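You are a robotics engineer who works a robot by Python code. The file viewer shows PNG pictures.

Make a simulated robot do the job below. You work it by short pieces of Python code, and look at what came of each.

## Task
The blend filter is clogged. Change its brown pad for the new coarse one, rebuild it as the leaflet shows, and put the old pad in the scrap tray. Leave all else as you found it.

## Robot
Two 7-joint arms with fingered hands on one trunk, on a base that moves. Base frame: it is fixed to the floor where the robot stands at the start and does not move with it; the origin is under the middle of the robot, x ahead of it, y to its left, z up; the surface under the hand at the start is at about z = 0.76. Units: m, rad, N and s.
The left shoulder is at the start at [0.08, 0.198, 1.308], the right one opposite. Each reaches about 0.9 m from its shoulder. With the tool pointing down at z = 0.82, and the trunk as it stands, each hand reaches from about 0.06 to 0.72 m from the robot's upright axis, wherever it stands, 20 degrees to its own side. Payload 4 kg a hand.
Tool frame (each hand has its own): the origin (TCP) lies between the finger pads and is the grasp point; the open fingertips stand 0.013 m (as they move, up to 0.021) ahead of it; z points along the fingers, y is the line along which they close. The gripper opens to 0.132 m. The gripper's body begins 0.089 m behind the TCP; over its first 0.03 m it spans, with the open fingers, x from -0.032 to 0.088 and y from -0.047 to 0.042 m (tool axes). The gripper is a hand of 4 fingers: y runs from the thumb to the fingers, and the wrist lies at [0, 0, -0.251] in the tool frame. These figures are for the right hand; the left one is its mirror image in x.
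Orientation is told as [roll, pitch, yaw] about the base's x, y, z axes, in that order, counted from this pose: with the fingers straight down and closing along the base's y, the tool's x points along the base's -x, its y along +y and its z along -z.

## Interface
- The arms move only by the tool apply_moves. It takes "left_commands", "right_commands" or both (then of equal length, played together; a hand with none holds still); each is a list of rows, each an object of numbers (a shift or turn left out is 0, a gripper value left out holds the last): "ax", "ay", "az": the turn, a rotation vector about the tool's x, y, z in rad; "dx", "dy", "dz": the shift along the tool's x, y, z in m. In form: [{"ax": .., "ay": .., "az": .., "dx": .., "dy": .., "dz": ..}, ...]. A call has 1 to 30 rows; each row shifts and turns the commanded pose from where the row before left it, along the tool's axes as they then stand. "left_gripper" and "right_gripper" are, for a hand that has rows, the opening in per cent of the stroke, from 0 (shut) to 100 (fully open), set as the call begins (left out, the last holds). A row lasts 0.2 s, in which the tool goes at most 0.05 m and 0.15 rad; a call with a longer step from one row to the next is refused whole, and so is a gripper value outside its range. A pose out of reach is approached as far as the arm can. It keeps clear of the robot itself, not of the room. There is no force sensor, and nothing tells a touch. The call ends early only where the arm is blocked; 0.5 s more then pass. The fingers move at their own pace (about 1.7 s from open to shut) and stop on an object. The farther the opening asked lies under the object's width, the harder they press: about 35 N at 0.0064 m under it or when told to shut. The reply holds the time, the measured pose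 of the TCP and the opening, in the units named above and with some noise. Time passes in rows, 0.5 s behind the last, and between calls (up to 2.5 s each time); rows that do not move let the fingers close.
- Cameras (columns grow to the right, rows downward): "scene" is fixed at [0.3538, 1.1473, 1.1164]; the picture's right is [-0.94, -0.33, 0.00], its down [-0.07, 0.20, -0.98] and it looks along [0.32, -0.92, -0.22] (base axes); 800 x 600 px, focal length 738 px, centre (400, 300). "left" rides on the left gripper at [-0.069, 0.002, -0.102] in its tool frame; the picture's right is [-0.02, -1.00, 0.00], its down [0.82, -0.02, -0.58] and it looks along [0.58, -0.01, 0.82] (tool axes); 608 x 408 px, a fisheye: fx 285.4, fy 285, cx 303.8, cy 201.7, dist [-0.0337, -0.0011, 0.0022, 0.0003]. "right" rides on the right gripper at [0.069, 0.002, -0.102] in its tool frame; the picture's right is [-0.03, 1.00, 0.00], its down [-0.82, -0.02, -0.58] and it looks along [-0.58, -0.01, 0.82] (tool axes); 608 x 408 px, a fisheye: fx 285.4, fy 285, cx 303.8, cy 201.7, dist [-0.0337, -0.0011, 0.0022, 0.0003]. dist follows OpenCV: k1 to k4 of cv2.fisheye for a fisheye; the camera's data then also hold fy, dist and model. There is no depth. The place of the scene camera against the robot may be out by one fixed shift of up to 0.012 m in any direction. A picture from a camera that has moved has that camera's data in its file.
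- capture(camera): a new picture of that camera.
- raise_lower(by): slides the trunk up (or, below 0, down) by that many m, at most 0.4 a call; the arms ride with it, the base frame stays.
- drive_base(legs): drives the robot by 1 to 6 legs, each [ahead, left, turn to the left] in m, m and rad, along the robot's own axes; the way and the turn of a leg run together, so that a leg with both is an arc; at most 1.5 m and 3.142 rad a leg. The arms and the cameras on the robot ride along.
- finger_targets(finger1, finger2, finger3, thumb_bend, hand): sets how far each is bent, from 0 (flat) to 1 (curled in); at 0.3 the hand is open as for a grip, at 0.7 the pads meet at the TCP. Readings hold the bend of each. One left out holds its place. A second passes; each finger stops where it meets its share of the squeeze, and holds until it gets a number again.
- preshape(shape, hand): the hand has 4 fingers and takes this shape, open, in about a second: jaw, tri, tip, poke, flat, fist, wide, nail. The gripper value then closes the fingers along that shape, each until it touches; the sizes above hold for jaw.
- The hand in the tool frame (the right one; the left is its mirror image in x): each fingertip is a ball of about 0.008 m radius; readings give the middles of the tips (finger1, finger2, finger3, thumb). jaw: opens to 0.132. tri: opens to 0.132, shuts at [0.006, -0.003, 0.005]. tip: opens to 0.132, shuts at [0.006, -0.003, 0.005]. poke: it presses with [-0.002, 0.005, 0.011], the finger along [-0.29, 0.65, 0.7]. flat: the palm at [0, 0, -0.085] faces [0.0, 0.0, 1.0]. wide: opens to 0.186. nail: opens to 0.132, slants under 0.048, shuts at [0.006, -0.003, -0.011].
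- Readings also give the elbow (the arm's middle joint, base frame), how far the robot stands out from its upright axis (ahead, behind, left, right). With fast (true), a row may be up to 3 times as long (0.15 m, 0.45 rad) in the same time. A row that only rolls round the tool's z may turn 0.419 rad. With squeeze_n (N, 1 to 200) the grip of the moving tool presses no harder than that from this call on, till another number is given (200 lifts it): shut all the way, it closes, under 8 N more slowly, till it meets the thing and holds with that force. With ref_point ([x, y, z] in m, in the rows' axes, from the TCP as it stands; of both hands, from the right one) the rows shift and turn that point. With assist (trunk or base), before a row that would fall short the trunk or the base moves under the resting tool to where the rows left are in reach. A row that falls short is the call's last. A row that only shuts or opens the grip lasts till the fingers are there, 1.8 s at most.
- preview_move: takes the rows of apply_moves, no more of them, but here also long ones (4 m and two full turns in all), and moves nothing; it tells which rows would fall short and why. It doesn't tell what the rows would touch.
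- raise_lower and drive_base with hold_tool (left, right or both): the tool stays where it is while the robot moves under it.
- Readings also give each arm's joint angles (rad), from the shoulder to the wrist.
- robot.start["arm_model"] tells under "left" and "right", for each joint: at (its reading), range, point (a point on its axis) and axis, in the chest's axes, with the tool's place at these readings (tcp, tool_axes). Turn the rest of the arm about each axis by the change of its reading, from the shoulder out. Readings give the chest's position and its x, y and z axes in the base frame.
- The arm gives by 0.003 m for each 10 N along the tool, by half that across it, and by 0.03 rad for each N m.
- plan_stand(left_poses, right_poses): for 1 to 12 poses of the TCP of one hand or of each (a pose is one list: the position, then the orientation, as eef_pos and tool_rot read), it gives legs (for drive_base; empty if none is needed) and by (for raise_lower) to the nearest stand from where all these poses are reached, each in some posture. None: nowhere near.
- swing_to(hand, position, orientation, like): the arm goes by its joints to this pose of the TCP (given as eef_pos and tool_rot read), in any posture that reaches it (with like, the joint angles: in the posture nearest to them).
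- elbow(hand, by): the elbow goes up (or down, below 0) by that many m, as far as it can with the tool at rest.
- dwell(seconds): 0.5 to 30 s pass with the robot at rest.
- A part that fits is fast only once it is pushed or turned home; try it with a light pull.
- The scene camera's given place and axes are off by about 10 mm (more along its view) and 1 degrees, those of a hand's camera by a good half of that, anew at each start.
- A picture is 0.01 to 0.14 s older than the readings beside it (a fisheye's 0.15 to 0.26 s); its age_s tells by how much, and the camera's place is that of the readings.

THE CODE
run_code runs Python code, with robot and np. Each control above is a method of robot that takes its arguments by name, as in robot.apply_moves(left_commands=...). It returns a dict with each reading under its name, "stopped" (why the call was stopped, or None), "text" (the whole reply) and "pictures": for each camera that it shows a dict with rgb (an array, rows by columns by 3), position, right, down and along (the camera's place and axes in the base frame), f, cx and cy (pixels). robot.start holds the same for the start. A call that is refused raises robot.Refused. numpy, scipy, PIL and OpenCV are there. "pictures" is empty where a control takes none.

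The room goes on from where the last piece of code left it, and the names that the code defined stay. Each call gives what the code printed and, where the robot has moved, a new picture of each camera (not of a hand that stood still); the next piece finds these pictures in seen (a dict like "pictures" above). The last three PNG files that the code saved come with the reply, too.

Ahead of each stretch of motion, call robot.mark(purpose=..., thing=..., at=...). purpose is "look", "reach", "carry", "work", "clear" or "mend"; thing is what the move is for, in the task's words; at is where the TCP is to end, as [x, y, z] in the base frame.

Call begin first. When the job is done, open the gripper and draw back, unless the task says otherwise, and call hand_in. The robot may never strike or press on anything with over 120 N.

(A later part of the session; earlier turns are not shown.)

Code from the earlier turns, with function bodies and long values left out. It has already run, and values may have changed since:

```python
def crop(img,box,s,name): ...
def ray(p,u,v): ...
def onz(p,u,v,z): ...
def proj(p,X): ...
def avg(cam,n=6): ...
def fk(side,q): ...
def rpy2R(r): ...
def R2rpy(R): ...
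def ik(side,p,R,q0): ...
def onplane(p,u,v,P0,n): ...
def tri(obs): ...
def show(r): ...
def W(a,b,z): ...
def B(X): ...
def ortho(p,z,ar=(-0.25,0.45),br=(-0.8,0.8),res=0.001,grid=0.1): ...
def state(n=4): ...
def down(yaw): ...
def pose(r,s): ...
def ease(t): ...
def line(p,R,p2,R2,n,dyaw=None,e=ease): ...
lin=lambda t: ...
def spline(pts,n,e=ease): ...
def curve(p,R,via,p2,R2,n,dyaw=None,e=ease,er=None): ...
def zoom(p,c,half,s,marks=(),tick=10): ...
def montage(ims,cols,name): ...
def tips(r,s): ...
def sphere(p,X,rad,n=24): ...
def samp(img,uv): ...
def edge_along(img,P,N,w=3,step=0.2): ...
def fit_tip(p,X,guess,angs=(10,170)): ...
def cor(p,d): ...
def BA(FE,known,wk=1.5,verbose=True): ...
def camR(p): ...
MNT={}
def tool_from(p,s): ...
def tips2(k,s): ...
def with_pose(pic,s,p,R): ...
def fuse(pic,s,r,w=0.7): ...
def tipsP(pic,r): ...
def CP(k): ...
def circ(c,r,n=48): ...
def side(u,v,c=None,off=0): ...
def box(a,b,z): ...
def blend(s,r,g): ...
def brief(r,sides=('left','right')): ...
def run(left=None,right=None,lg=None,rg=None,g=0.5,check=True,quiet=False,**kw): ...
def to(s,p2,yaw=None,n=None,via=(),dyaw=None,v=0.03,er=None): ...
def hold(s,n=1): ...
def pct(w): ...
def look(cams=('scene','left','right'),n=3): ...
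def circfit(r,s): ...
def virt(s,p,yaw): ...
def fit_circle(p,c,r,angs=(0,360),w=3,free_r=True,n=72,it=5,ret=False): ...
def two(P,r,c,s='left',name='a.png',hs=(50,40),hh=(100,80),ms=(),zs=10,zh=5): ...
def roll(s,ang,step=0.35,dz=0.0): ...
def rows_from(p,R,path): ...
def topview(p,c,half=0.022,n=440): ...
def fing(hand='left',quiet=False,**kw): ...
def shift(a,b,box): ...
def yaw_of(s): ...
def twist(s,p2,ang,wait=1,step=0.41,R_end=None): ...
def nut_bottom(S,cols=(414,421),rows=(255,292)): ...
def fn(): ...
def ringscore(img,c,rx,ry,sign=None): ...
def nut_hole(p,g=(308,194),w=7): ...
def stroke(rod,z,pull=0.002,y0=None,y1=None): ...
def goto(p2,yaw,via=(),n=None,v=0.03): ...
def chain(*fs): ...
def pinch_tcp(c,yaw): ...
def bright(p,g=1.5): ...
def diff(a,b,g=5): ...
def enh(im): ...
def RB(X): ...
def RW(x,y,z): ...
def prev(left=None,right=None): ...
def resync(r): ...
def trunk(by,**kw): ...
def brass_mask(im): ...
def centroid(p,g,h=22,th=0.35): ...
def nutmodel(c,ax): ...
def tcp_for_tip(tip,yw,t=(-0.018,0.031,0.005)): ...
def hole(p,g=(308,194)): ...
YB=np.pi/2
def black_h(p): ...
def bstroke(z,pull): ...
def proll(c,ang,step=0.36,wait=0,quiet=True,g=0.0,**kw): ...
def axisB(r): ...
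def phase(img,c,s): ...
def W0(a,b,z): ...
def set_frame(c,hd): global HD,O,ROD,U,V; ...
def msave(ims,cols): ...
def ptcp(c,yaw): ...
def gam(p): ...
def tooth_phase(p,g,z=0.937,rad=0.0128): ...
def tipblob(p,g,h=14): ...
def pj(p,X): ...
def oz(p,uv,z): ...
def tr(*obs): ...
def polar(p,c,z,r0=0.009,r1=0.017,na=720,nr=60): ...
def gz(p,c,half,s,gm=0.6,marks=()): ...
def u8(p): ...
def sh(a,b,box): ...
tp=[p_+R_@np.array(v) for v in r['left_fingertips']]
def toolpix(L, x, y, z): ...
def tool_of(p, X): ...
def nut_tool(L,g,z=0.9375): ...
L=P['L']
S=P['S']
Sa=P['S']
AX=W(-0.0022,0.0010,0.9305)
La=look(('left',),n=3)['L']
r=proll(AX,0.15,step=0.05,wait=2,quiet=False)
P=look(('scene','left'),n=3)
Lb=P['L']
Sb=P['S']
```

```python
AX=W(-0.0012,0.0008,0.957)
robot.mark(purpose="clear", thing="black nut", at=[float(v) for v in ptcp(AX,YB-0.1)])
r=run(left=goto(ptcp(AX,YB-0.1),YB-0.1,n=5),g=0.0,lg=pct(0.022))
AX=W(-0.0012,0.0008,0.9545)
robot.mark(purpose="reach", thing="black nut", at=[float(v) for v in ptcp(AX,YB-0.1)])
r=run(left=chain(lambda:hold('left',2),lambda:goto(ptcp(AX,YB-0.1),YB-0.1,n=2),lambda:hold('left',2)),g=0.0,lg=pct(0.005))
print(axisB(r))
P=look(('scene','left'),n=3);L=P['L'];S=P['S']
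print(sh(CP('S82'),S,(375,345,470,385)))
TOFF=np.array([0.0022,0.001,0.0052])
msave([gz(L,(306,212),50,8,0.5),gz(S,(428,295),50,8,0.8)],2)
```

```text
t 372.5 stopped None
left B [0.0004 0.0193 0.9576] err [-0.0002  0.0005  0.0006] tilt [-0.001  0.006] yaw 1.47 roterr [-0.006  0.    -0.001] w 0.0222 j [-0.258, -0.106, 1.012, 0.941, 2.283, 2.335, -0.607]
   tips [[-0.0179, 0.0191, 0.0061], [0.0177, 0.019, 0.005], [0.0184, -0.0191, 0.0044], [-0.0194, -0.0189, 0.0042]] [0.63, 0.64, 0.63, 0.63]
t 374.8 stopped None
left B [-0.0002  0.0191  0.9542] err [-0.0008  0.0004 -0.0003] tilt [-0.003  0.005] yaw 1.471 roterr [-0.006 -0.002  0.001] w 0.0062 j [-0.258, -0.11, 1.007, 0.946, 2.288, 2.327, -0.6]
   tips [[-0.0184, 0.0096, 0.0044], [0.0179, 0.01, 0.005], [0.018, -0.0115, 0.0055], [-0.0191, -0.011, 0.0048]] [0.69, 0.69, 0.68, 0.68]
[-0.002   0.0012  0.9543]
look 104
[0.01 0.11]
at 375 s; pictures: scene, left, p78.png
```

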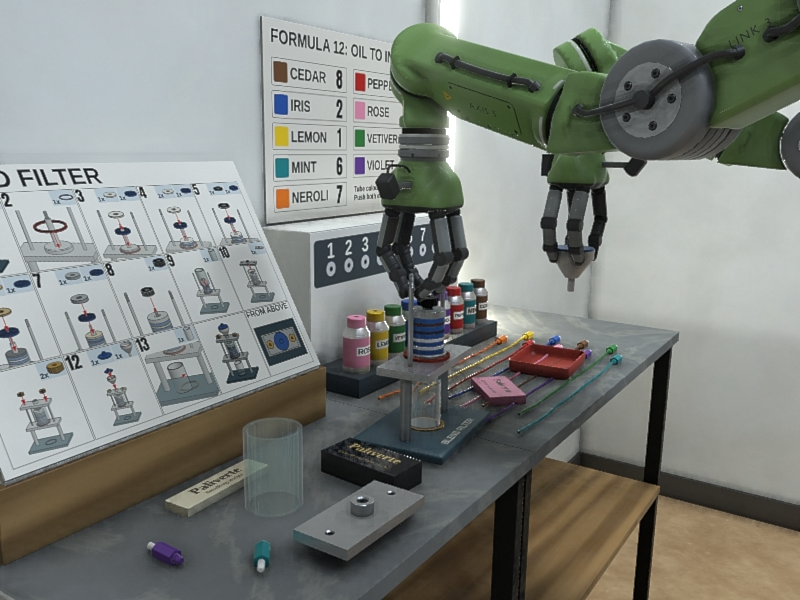

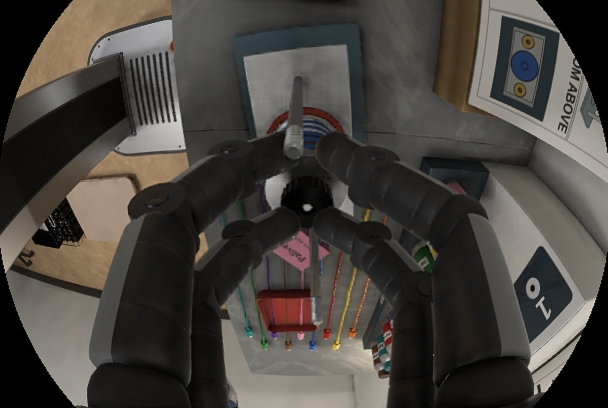

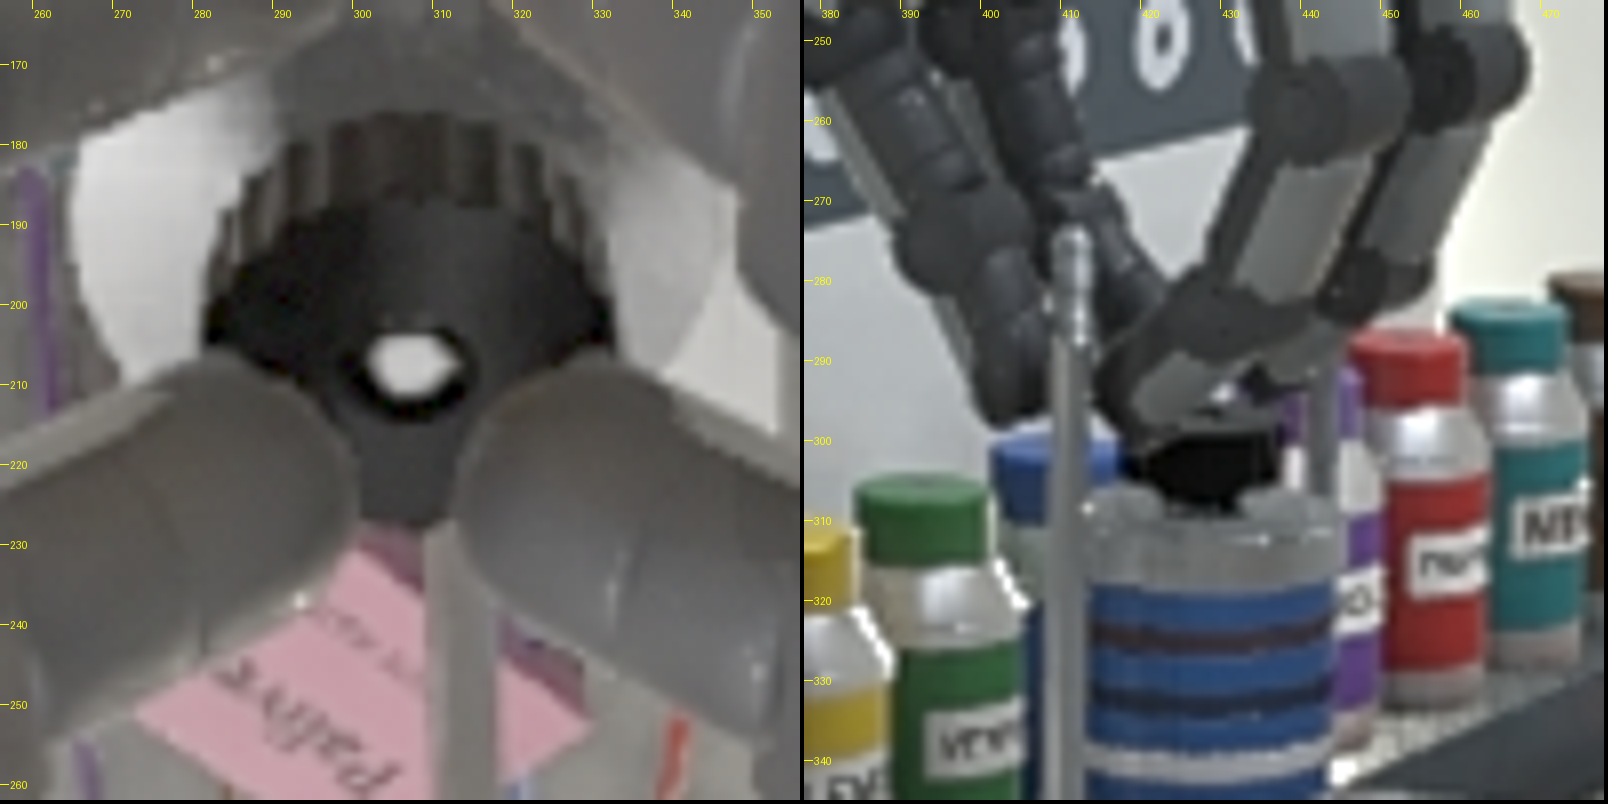

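```python
AX=W(-0.0022,0.0004,0.930)
robot.mark(purpose="work", thing="black nut", at=[float(v) for v in ptcp(AX,YB-0.1)])
r=run(left=chain(lambda:goto(ptcp(W(-0.0012,0.0008,0.949),YB-0.1),YB-0.1,n=2),lambda:goto(ptcp(AX,YB-0.1),YB-0.1,n=5),lambda:hold('left',2)),g=0.0)
print(axisB(r))
P=look(('scene','left'),n=3);La=P['L'];Sa=P['S']
msave([gz(La,(306,212),50,8,0.5),gz(Sa,(428,295),50,8,0.8)],2)
```

```text
t 377.1 stopped None
left B [0.0009 0.019  0.9513] err [0.0013 0.0007 0.0213] tilt [-0.019  0.026] yaw 1.47 roterr [-0.03  -0.012 -0.001] w 0.0055 j [-0.248, -0.094, 0.967, 0.962, 2.334, 2.283, -0.579]
   tips [[-0.0184, 0.0096, 0.0044], [0.0178, 0.0113, 0.0048], [0.018, -0.0092, 0.0045], [-0.0191, -0.011, 0.0048]] [0.69, 0.68, 0.69, 0.68]
[-0.0009  0.0011  0.9518]
look 105
at 377 s; pictures: scene, right, left, p79.png
```

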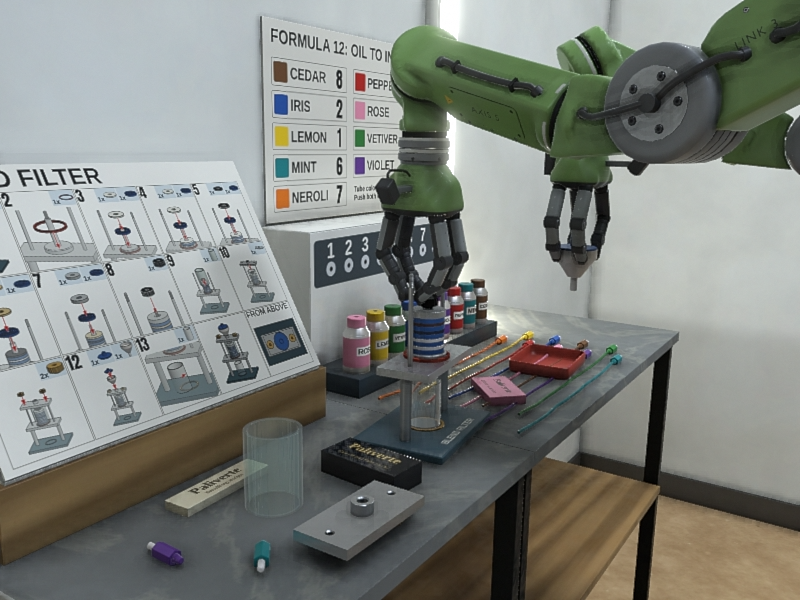

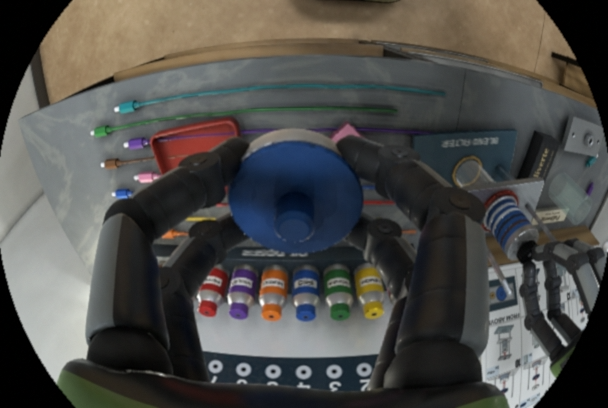

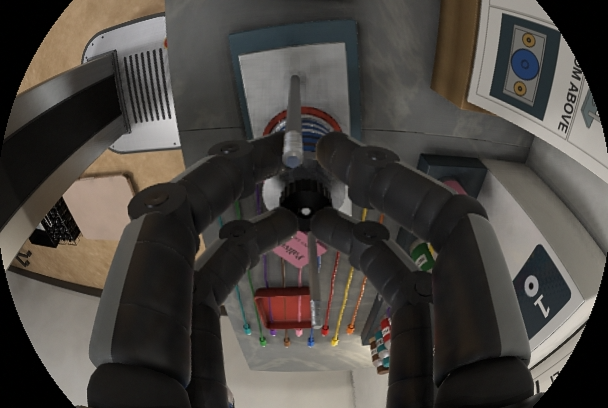

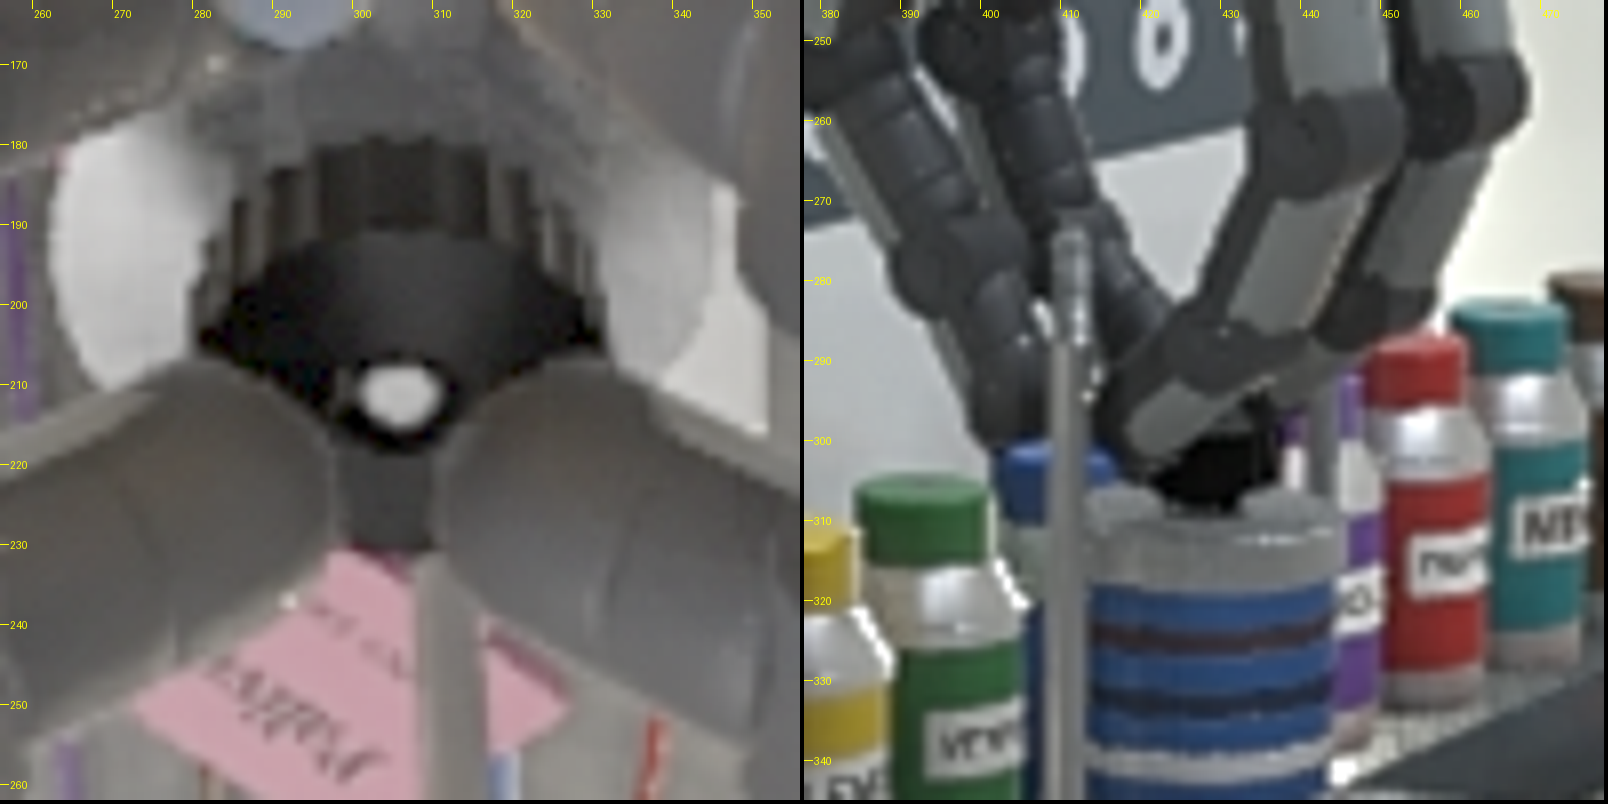

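```python
robot.mark(purpose="work", thing="black nut", at=[float(v) for v in ptcp(AX,YB+0.05)])
r=proll(AX,0.15,step=0.05,wait=1,quiet=False)
print(axisB(r))
P=look(('scene','left'),n=3);Lb=P['L'];Sb=P['S']
print(sh(CP('S82'),Sb,(375,345,470,385)))
msave([gz(La,(305,205),35,11,0.45),gz(Lb,(305,205),35,11,0.45)],2)
```

```text
t 378.4 stopped None
left B [-0.0031  0.0167  0.9517] err [ 0.     -0.0016  0.0217] tilt [-0.02   0.028] yaw 1.612 roterr [-0.03  -0.017 -0.009] w 0.0045 j [-0.253, -0.101, 0.955, 0.993, 2.323, 2.295, -0.442]
   tips [[-0.0184, 0.0096, 0.0044], [0.0184, 0.0082, 0.005], [0.018, -0.0092, 0.0045], [-0.0191, -0.011, 0.0048]] [0.69, 0.7, 0.69, 0.68]
[-0.0023 -0.0012  0.9522]
look 106
[0.02 0.11]
at 378 s; pictures: scene, left, p80.png
```

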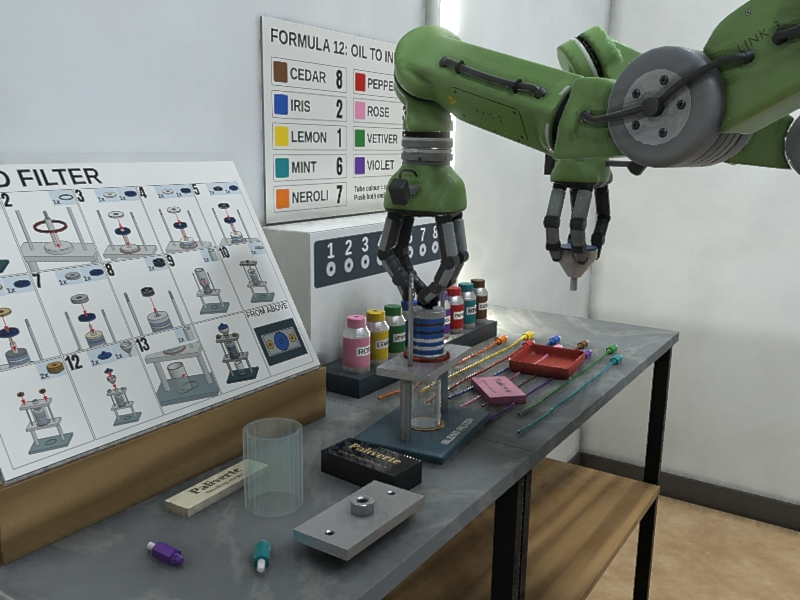

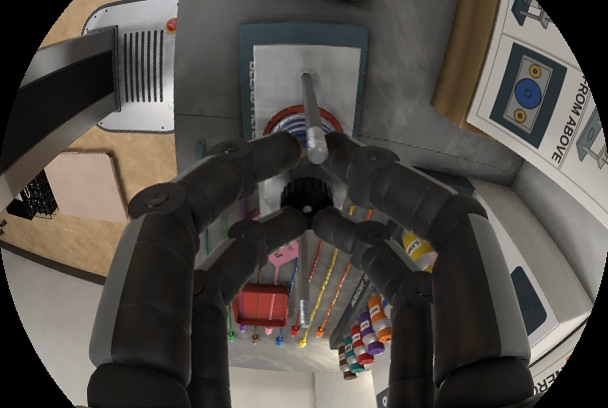

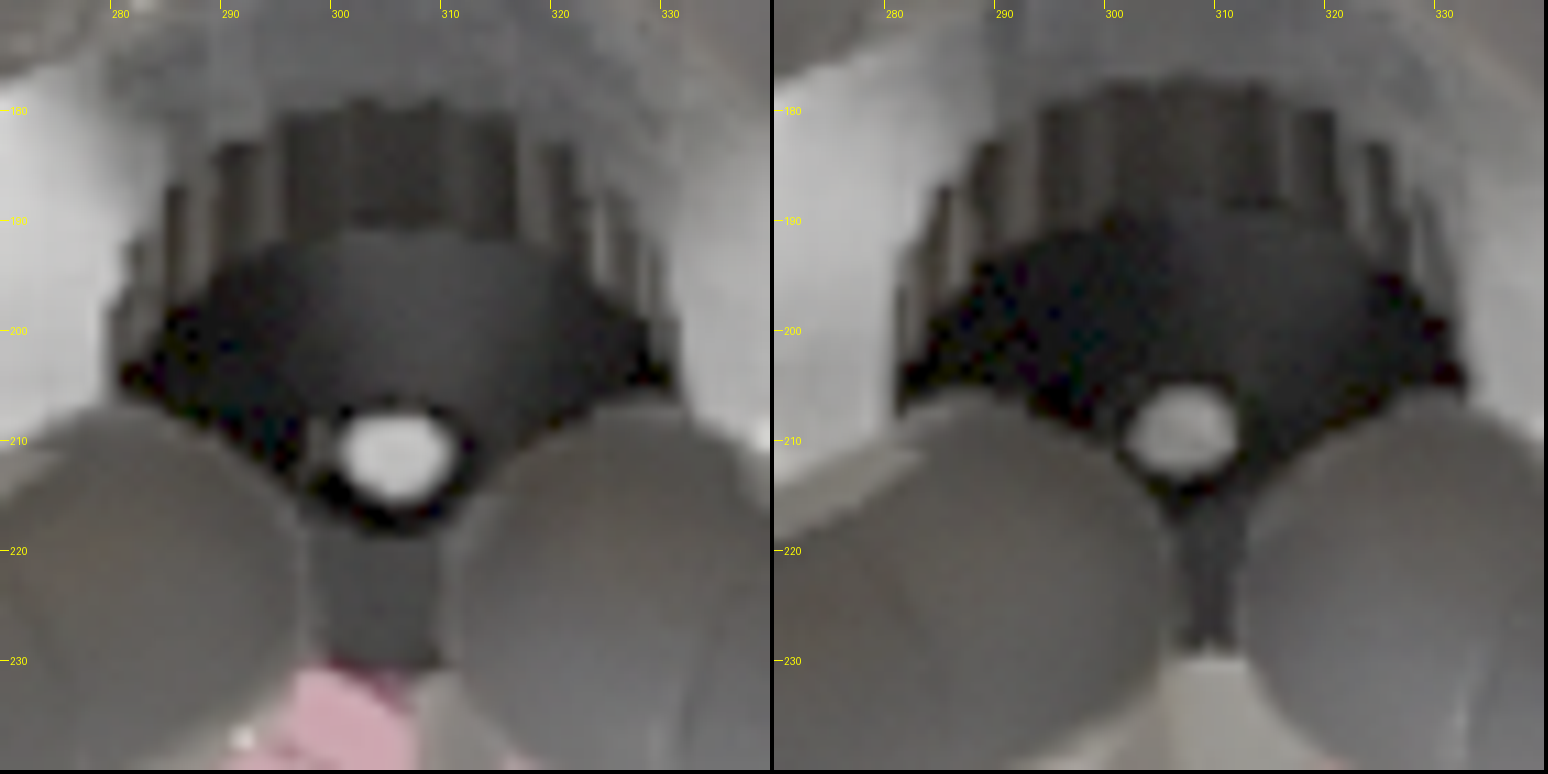

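```python
robot.mark(purpose="work", thing="black nut", at=[float(v) for v in ptcp(AX,YB-0.1)])
r=proll(AX,-0.149,step=0.149,wait=1,quiet=False)
print(axisB(r))
P=look(('scene','left'),n=3);Lc=P['L'];Sc_=P['S']
print(sh(CP('S82'),Sc_,(375,345,470,385)))
msave([gz(La,(305,205),35,8,0.45),gz(Lb,(305,205),35,8,0.45),gz(Lc,(305,205),35,8,0.45)],3)
```

```text
t 379.3 stopped None
left B [-0.0003  0.0178  0.9516] err [ 0.0001 -0.0005  0.0216] tilt [-0.021  0.028] yaw 1.476 roterr [-0.032 -0.014  0.004] w 0.0055 j [-0.248, -0.096, 0.962, 0.972, 2.337, 2.281, -0.571]
   tips [[-0.0184, 0.0096, 0.0044], [0.0178, 0.009, 0.0039], [0.0177, -0.0092, 0.0037], [-0.0191, -0.011, 0.0048]] [0.69, 0.7, 0.7, 0.68]
[-0.002  -0.0001  0.9521]
look 107
[0.01 0.12]
at 379 s; pictures: scene, left, p81.png
```

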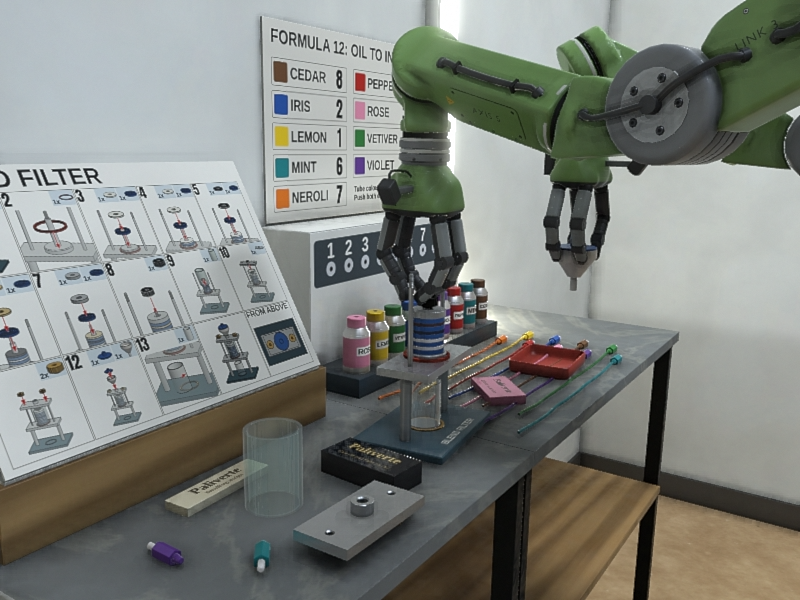

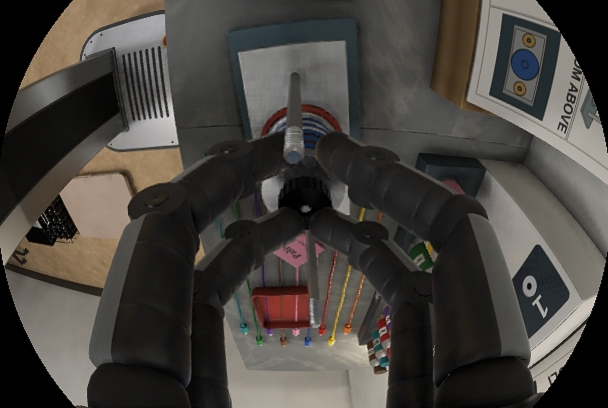

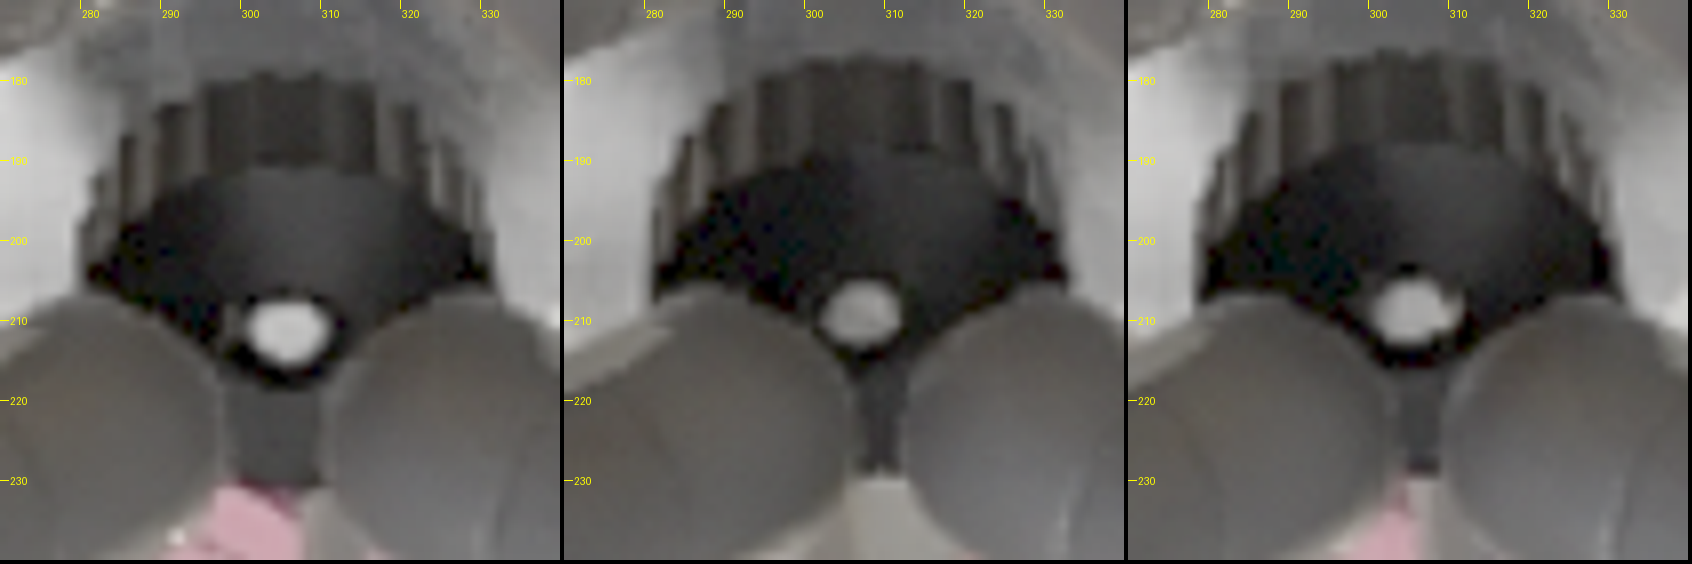

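```python
ims=[gz(CP(k),(306,190),36,8,0.8) for k in ['L48','L50','L52','L54','L56','L15','L17','L19']]
msave(ims,4)
def tipoff(p,g):
    # vertical pixel offset between bright spindle tip and the dark hole's lower edge
    img=np.asarray(p['rgb'],float).mean(2)
    u=int(round(g[0]));v=int(round(g[1]))
    return np.round(img[v-10:v+11,u-1:u+2].mean(1)).astype(int).tolist()
for k,g in [('L71',(311,197)),('L94',(305,193)),('L97',(308,190)),('L98',(304,202)),('L100',(307,215))]:
    print(k,tipoff(CP(k),g))
```

```text
L71 [32, 33, 31, 22, 12, 54, 157, 230, 222, 220, 220, 224, 235, 191, 100, 17, 0, 1, 9, 20, 29]
L94 [28, 29, 20, 12, 36, 143, 197, 216, 208, 206, 209, 214, 219, 116, 44, 3, 0, 2, 12, 23, 25]
L97 [10, 8, 19, 36, 38, 55, 82, 110, 111, 110, 109, 111, 116, 78, 35, 3, 4, 9, 12, 11, 12]
L98 [22, 22, 21, 20, 14, 37, 93, 184, 174, 168, 169, 176, 106, 44, 5, 2, 6, 12, 19, 18, 19]
L100 [24, 24, 24, 26, 20, 38, 133, 176, 189, 183, 186, 191, 156, 73, 19, 3, 4, 12, 20, 22, 21]
at 379 s; pictures: none, as the robot has not moved
```

View /workdir/runs/start0/p82.png

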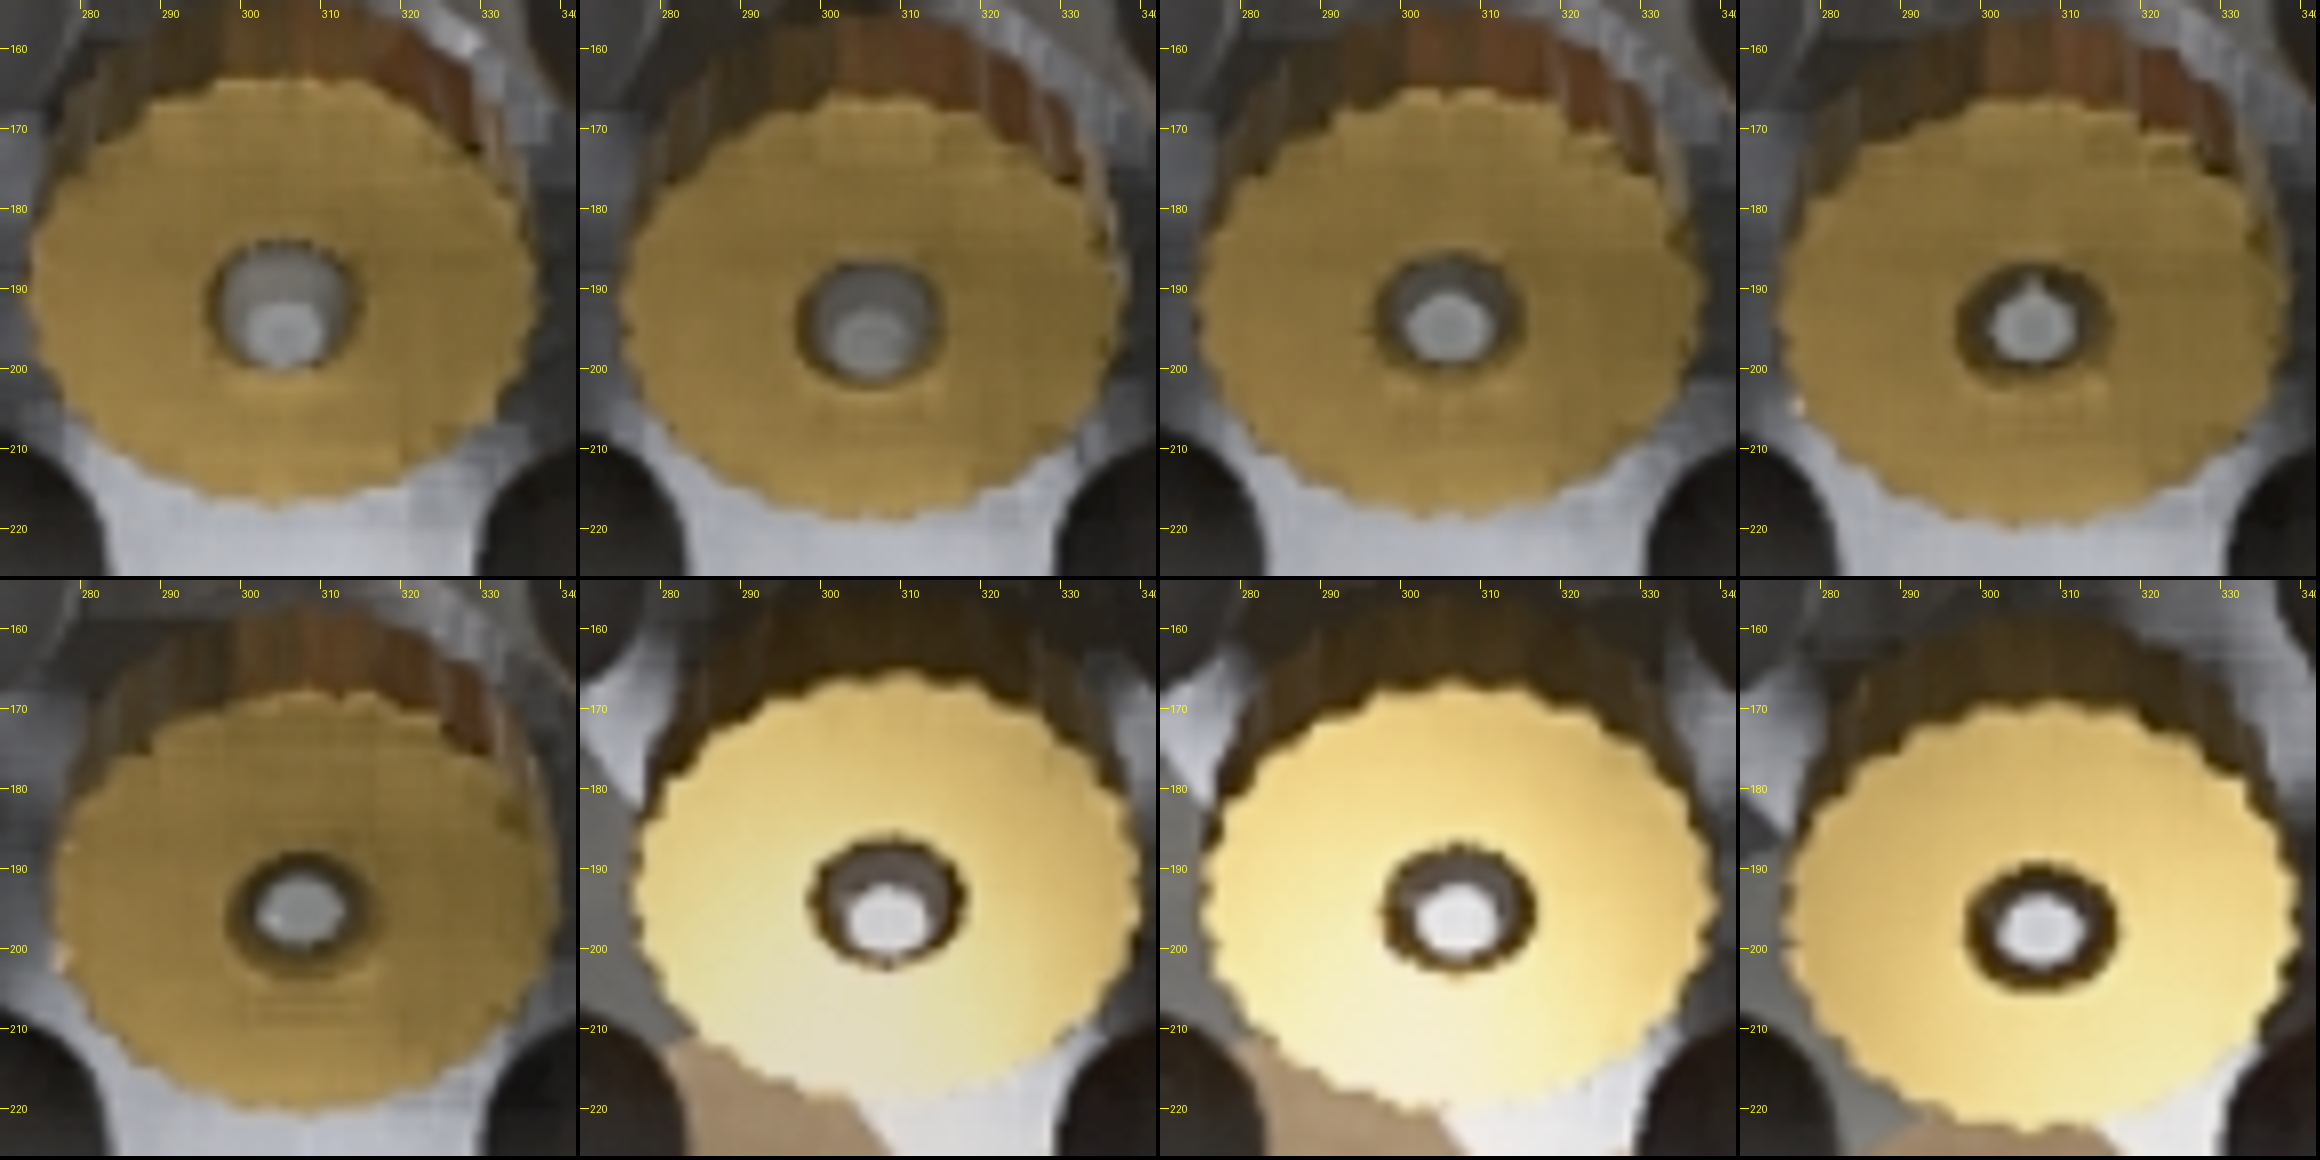

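```python
robot.mark(purpose="reach", thing="black nut", at=[float(v) for v in W(-0.004,-0.018,0.938)])
r=run(left=goto(ptcp(W(-0.0012,0.0008,0.957),YB-0.1),YB-0.1,n=5),g=0.0,quiet=True)
REF=np.array([-0.018,0,0])
AX=W(-0.0010,0.0,0.9385)
up=np.array([0,0,0.0185])
r=run(left=chain(lambda:goto(ptcp(AX+up,YB-0.18),YB-0.18,n=5),lambda:goto(ptcp(AX,YB-0.18),YB-0.18,n=4),lambda:hold('left',2)),lg=pct(0.036))
print(axisB(r))
P=look(('scene','left'),n=3);L=P['L'];S=P['S']
print(sh(CP('S82'),S,(375,345,470,385)))
X,res=nut_tool(L,(307,157));print(X+TOFF,res[1:],pj(L,res[0]))
msave([gz(L,(306,165),70,6,0.5),gz(S,(428,295),50,8,0.8)],2)
```

```text
t 383.3 stopped None
left B [-0.005  -0.0179  0.9398] err [-0.0008 -0.0002  0.0013] tilt [-0.002  0.001] yaw 1.386 roterr [-0.002 -0.002 -0.004] w 0.0352 j [-0.337, -0.049, 0.925, 0.932, 2.325, 2.265, -0.565]
   tips [[-0.0186, 0.0262, 0.0048], [0.0186, 0.0259, 0.0056], [0.0183, -0.0258, 0.0062], [-0.0185, -0.0259, 0.0046]] [0.59, 0.59, 0.59, 0.59]
[-0.0017 -0.0002  0.9398]
look 108
[0.03 0.11]
[-0.01790068  0.0007632   0.00182714] (np.float64(0.013231744967062488), 0.4038292976556187) [306.72667687 157.34001408]
at 383 s; pictures: scene, right, left, p83.png
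```

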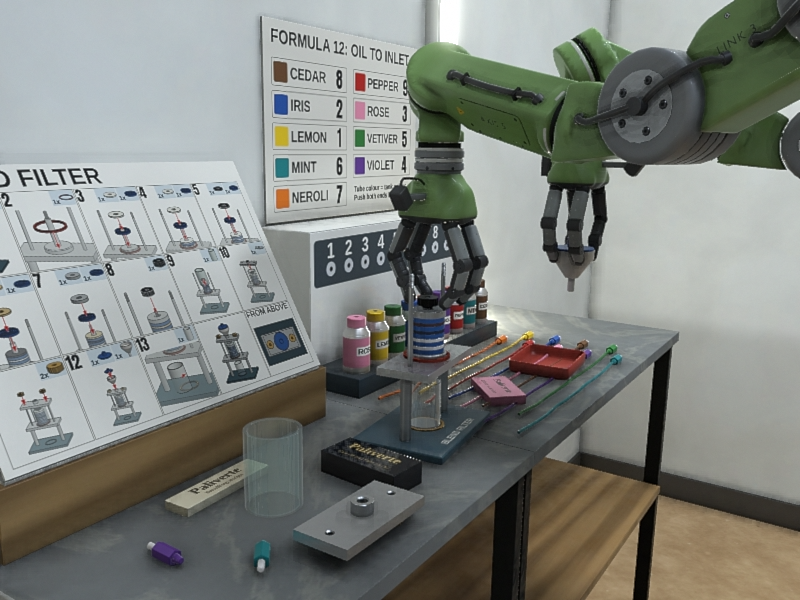

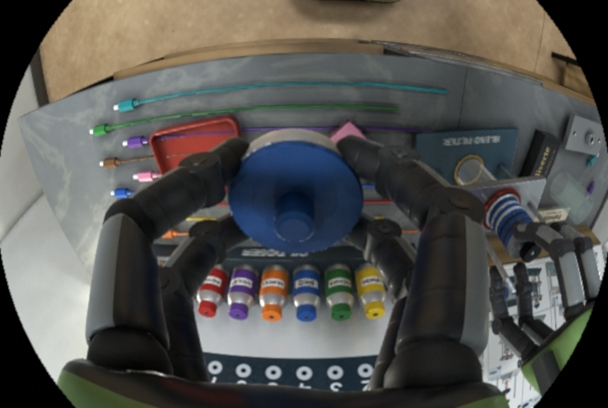

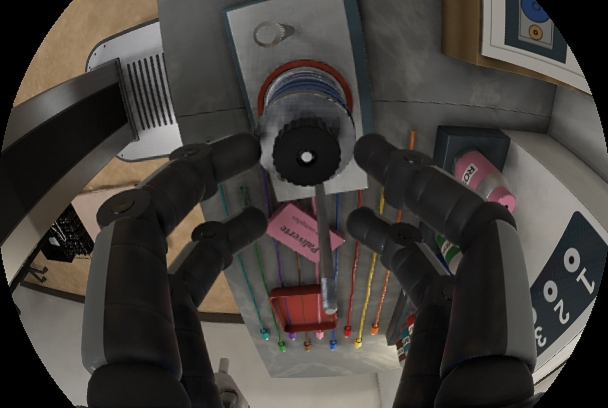

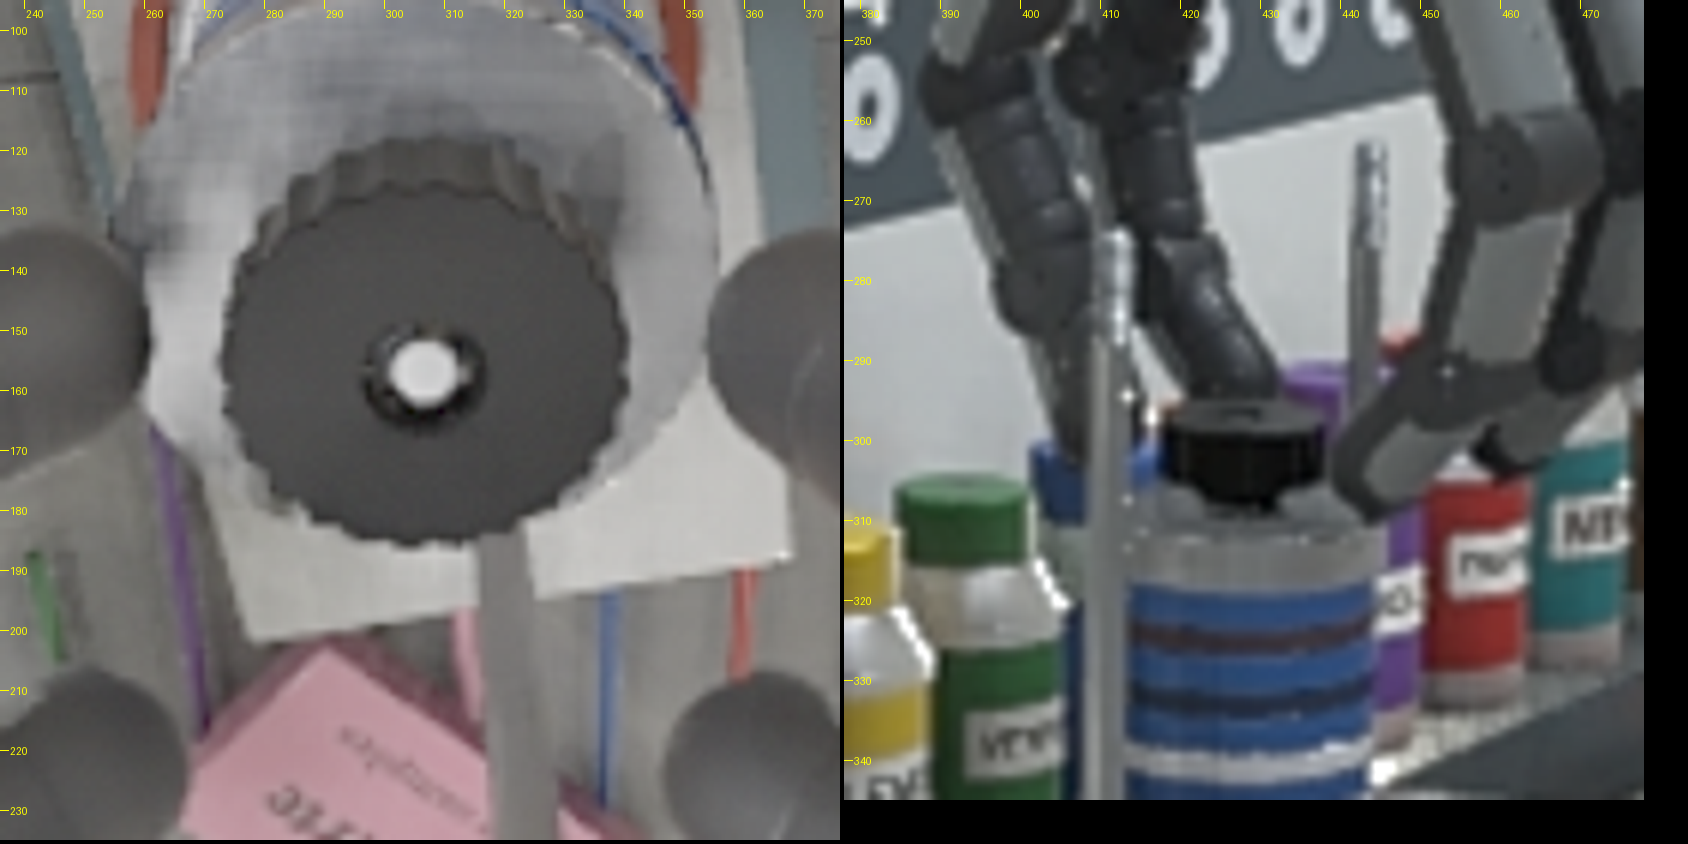

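```python
AX=W(-0.0016,-0.0002,0.9378)
robot.mark(purpose="work", thing="black nut", at=[float(v) for v in ptcp(AX,YB+0.21)])
r=run(left=chain(lambda:goto(ptcp(AX,YB-0.18),YB-0.18,n=1),lambda:hold('left',7)),lg=pct(0.011),g=0.0)
print(axisB(r))
P=look(('scene','left'),n=3);La=P['L'];Sa=P['S']
print(sh(CP('S82'),Sa,(375,345,470,385)))
msave([gz(La,(306,165),50,8,0.5),gz(Sa,(428,295),50,8,0.8)],2)
```

```text
t 384.9 stopped None
left B [-0.0048 -0.0161  0.9371] err [ 0.0001  0.0018 -0.0007] tilt [-0.     0.005] yaw 1.384 roterr [-0.005  0.002 -0.006] w 0.02 j [-0.337, -0.051, 0.918, 0.934, 2.332, 2.258, -0.564]
   tips [[-0.0183, 0.0175, 0.0041], [0.0185, 0.0037, 0.0001], [0.018, -0.0056, 0.0001], [-0.0184, -0.0175, 0.0038]] [0.65, 0.73, 0.73, 0.63]
[-0.0014  0.0016  0.937 ]
look 109
[0.03 0.11]
at 385 s; pictures: scene, left, p84.png
```

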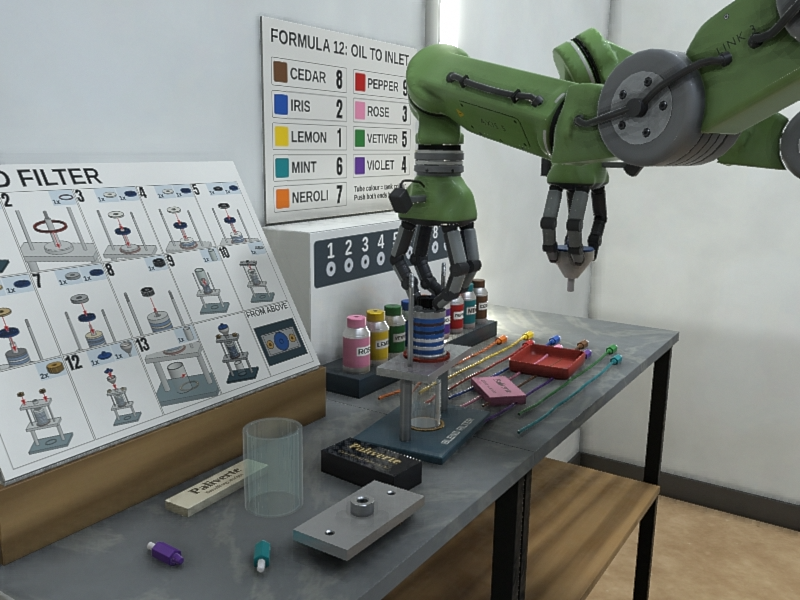

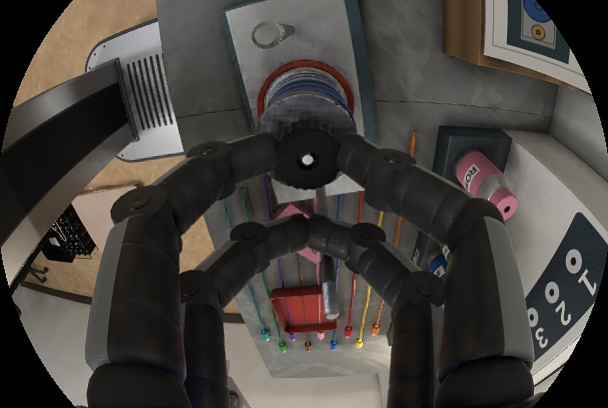

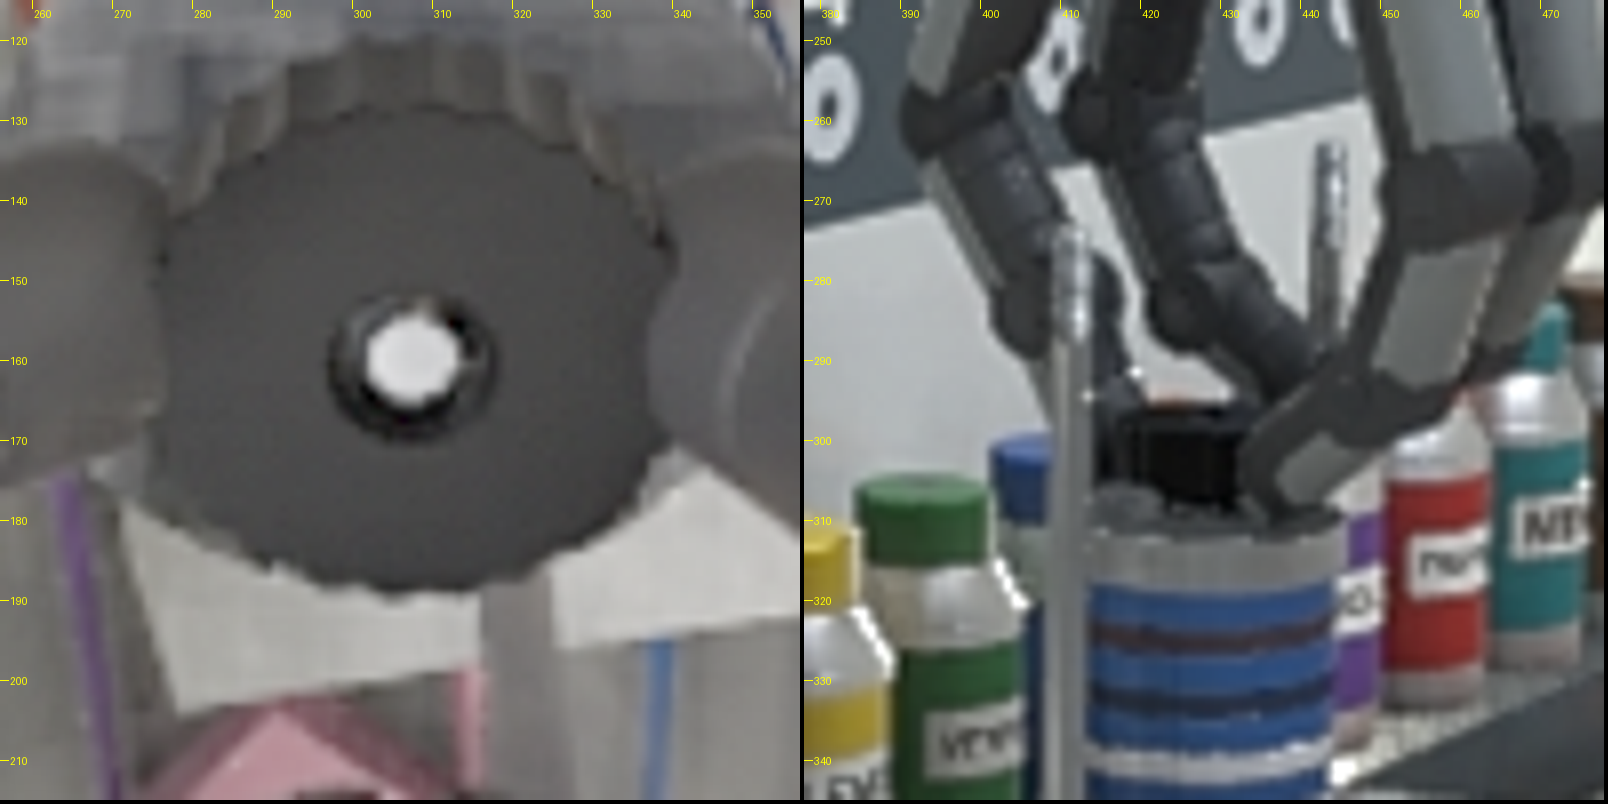

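```python
AX=W(-0.0016,0.0004,0.9378)
r=proll(AX,0.393,step=0.131,wait=1,quiet=False)
print(axisB(r))
P=look(('scene','left'),n=3);Lb=P['L'];Sb=P['S']
print(sh(CP('S82'),Sb,(375,345,470,385)))
msave([gz(La,(306,158),42,9,0.5),gz(Lb,(306,158),42,9,0.5)],2)
```

```text
t 386.4 stopped None
left B [ 0.0032 -0.0155  0.9369] err [ 0.001   0.0017 -0.0009] tilt [-0.002  0.005] yaw 1.779 roterr [-0.005 -0.002 -0.005] w 0.02 j [-0.332, 0.0, 0.843, 0.972, 2.32, 2.272, -0.187]
   tips [[-0.0183, 0.0175, 0.0041], [0.0185, 0.0037, 0.0001], [0.018, -0.0056, 0.0001], [-0.0184, -0.017, 0.0034]] [0.65, 0.73, 0.73, 0.63]
[-0.0005  0.0021  0.9368]
look 110
[0.04 0.11]
at 386 s; pictures: scene, left, p85.png
```

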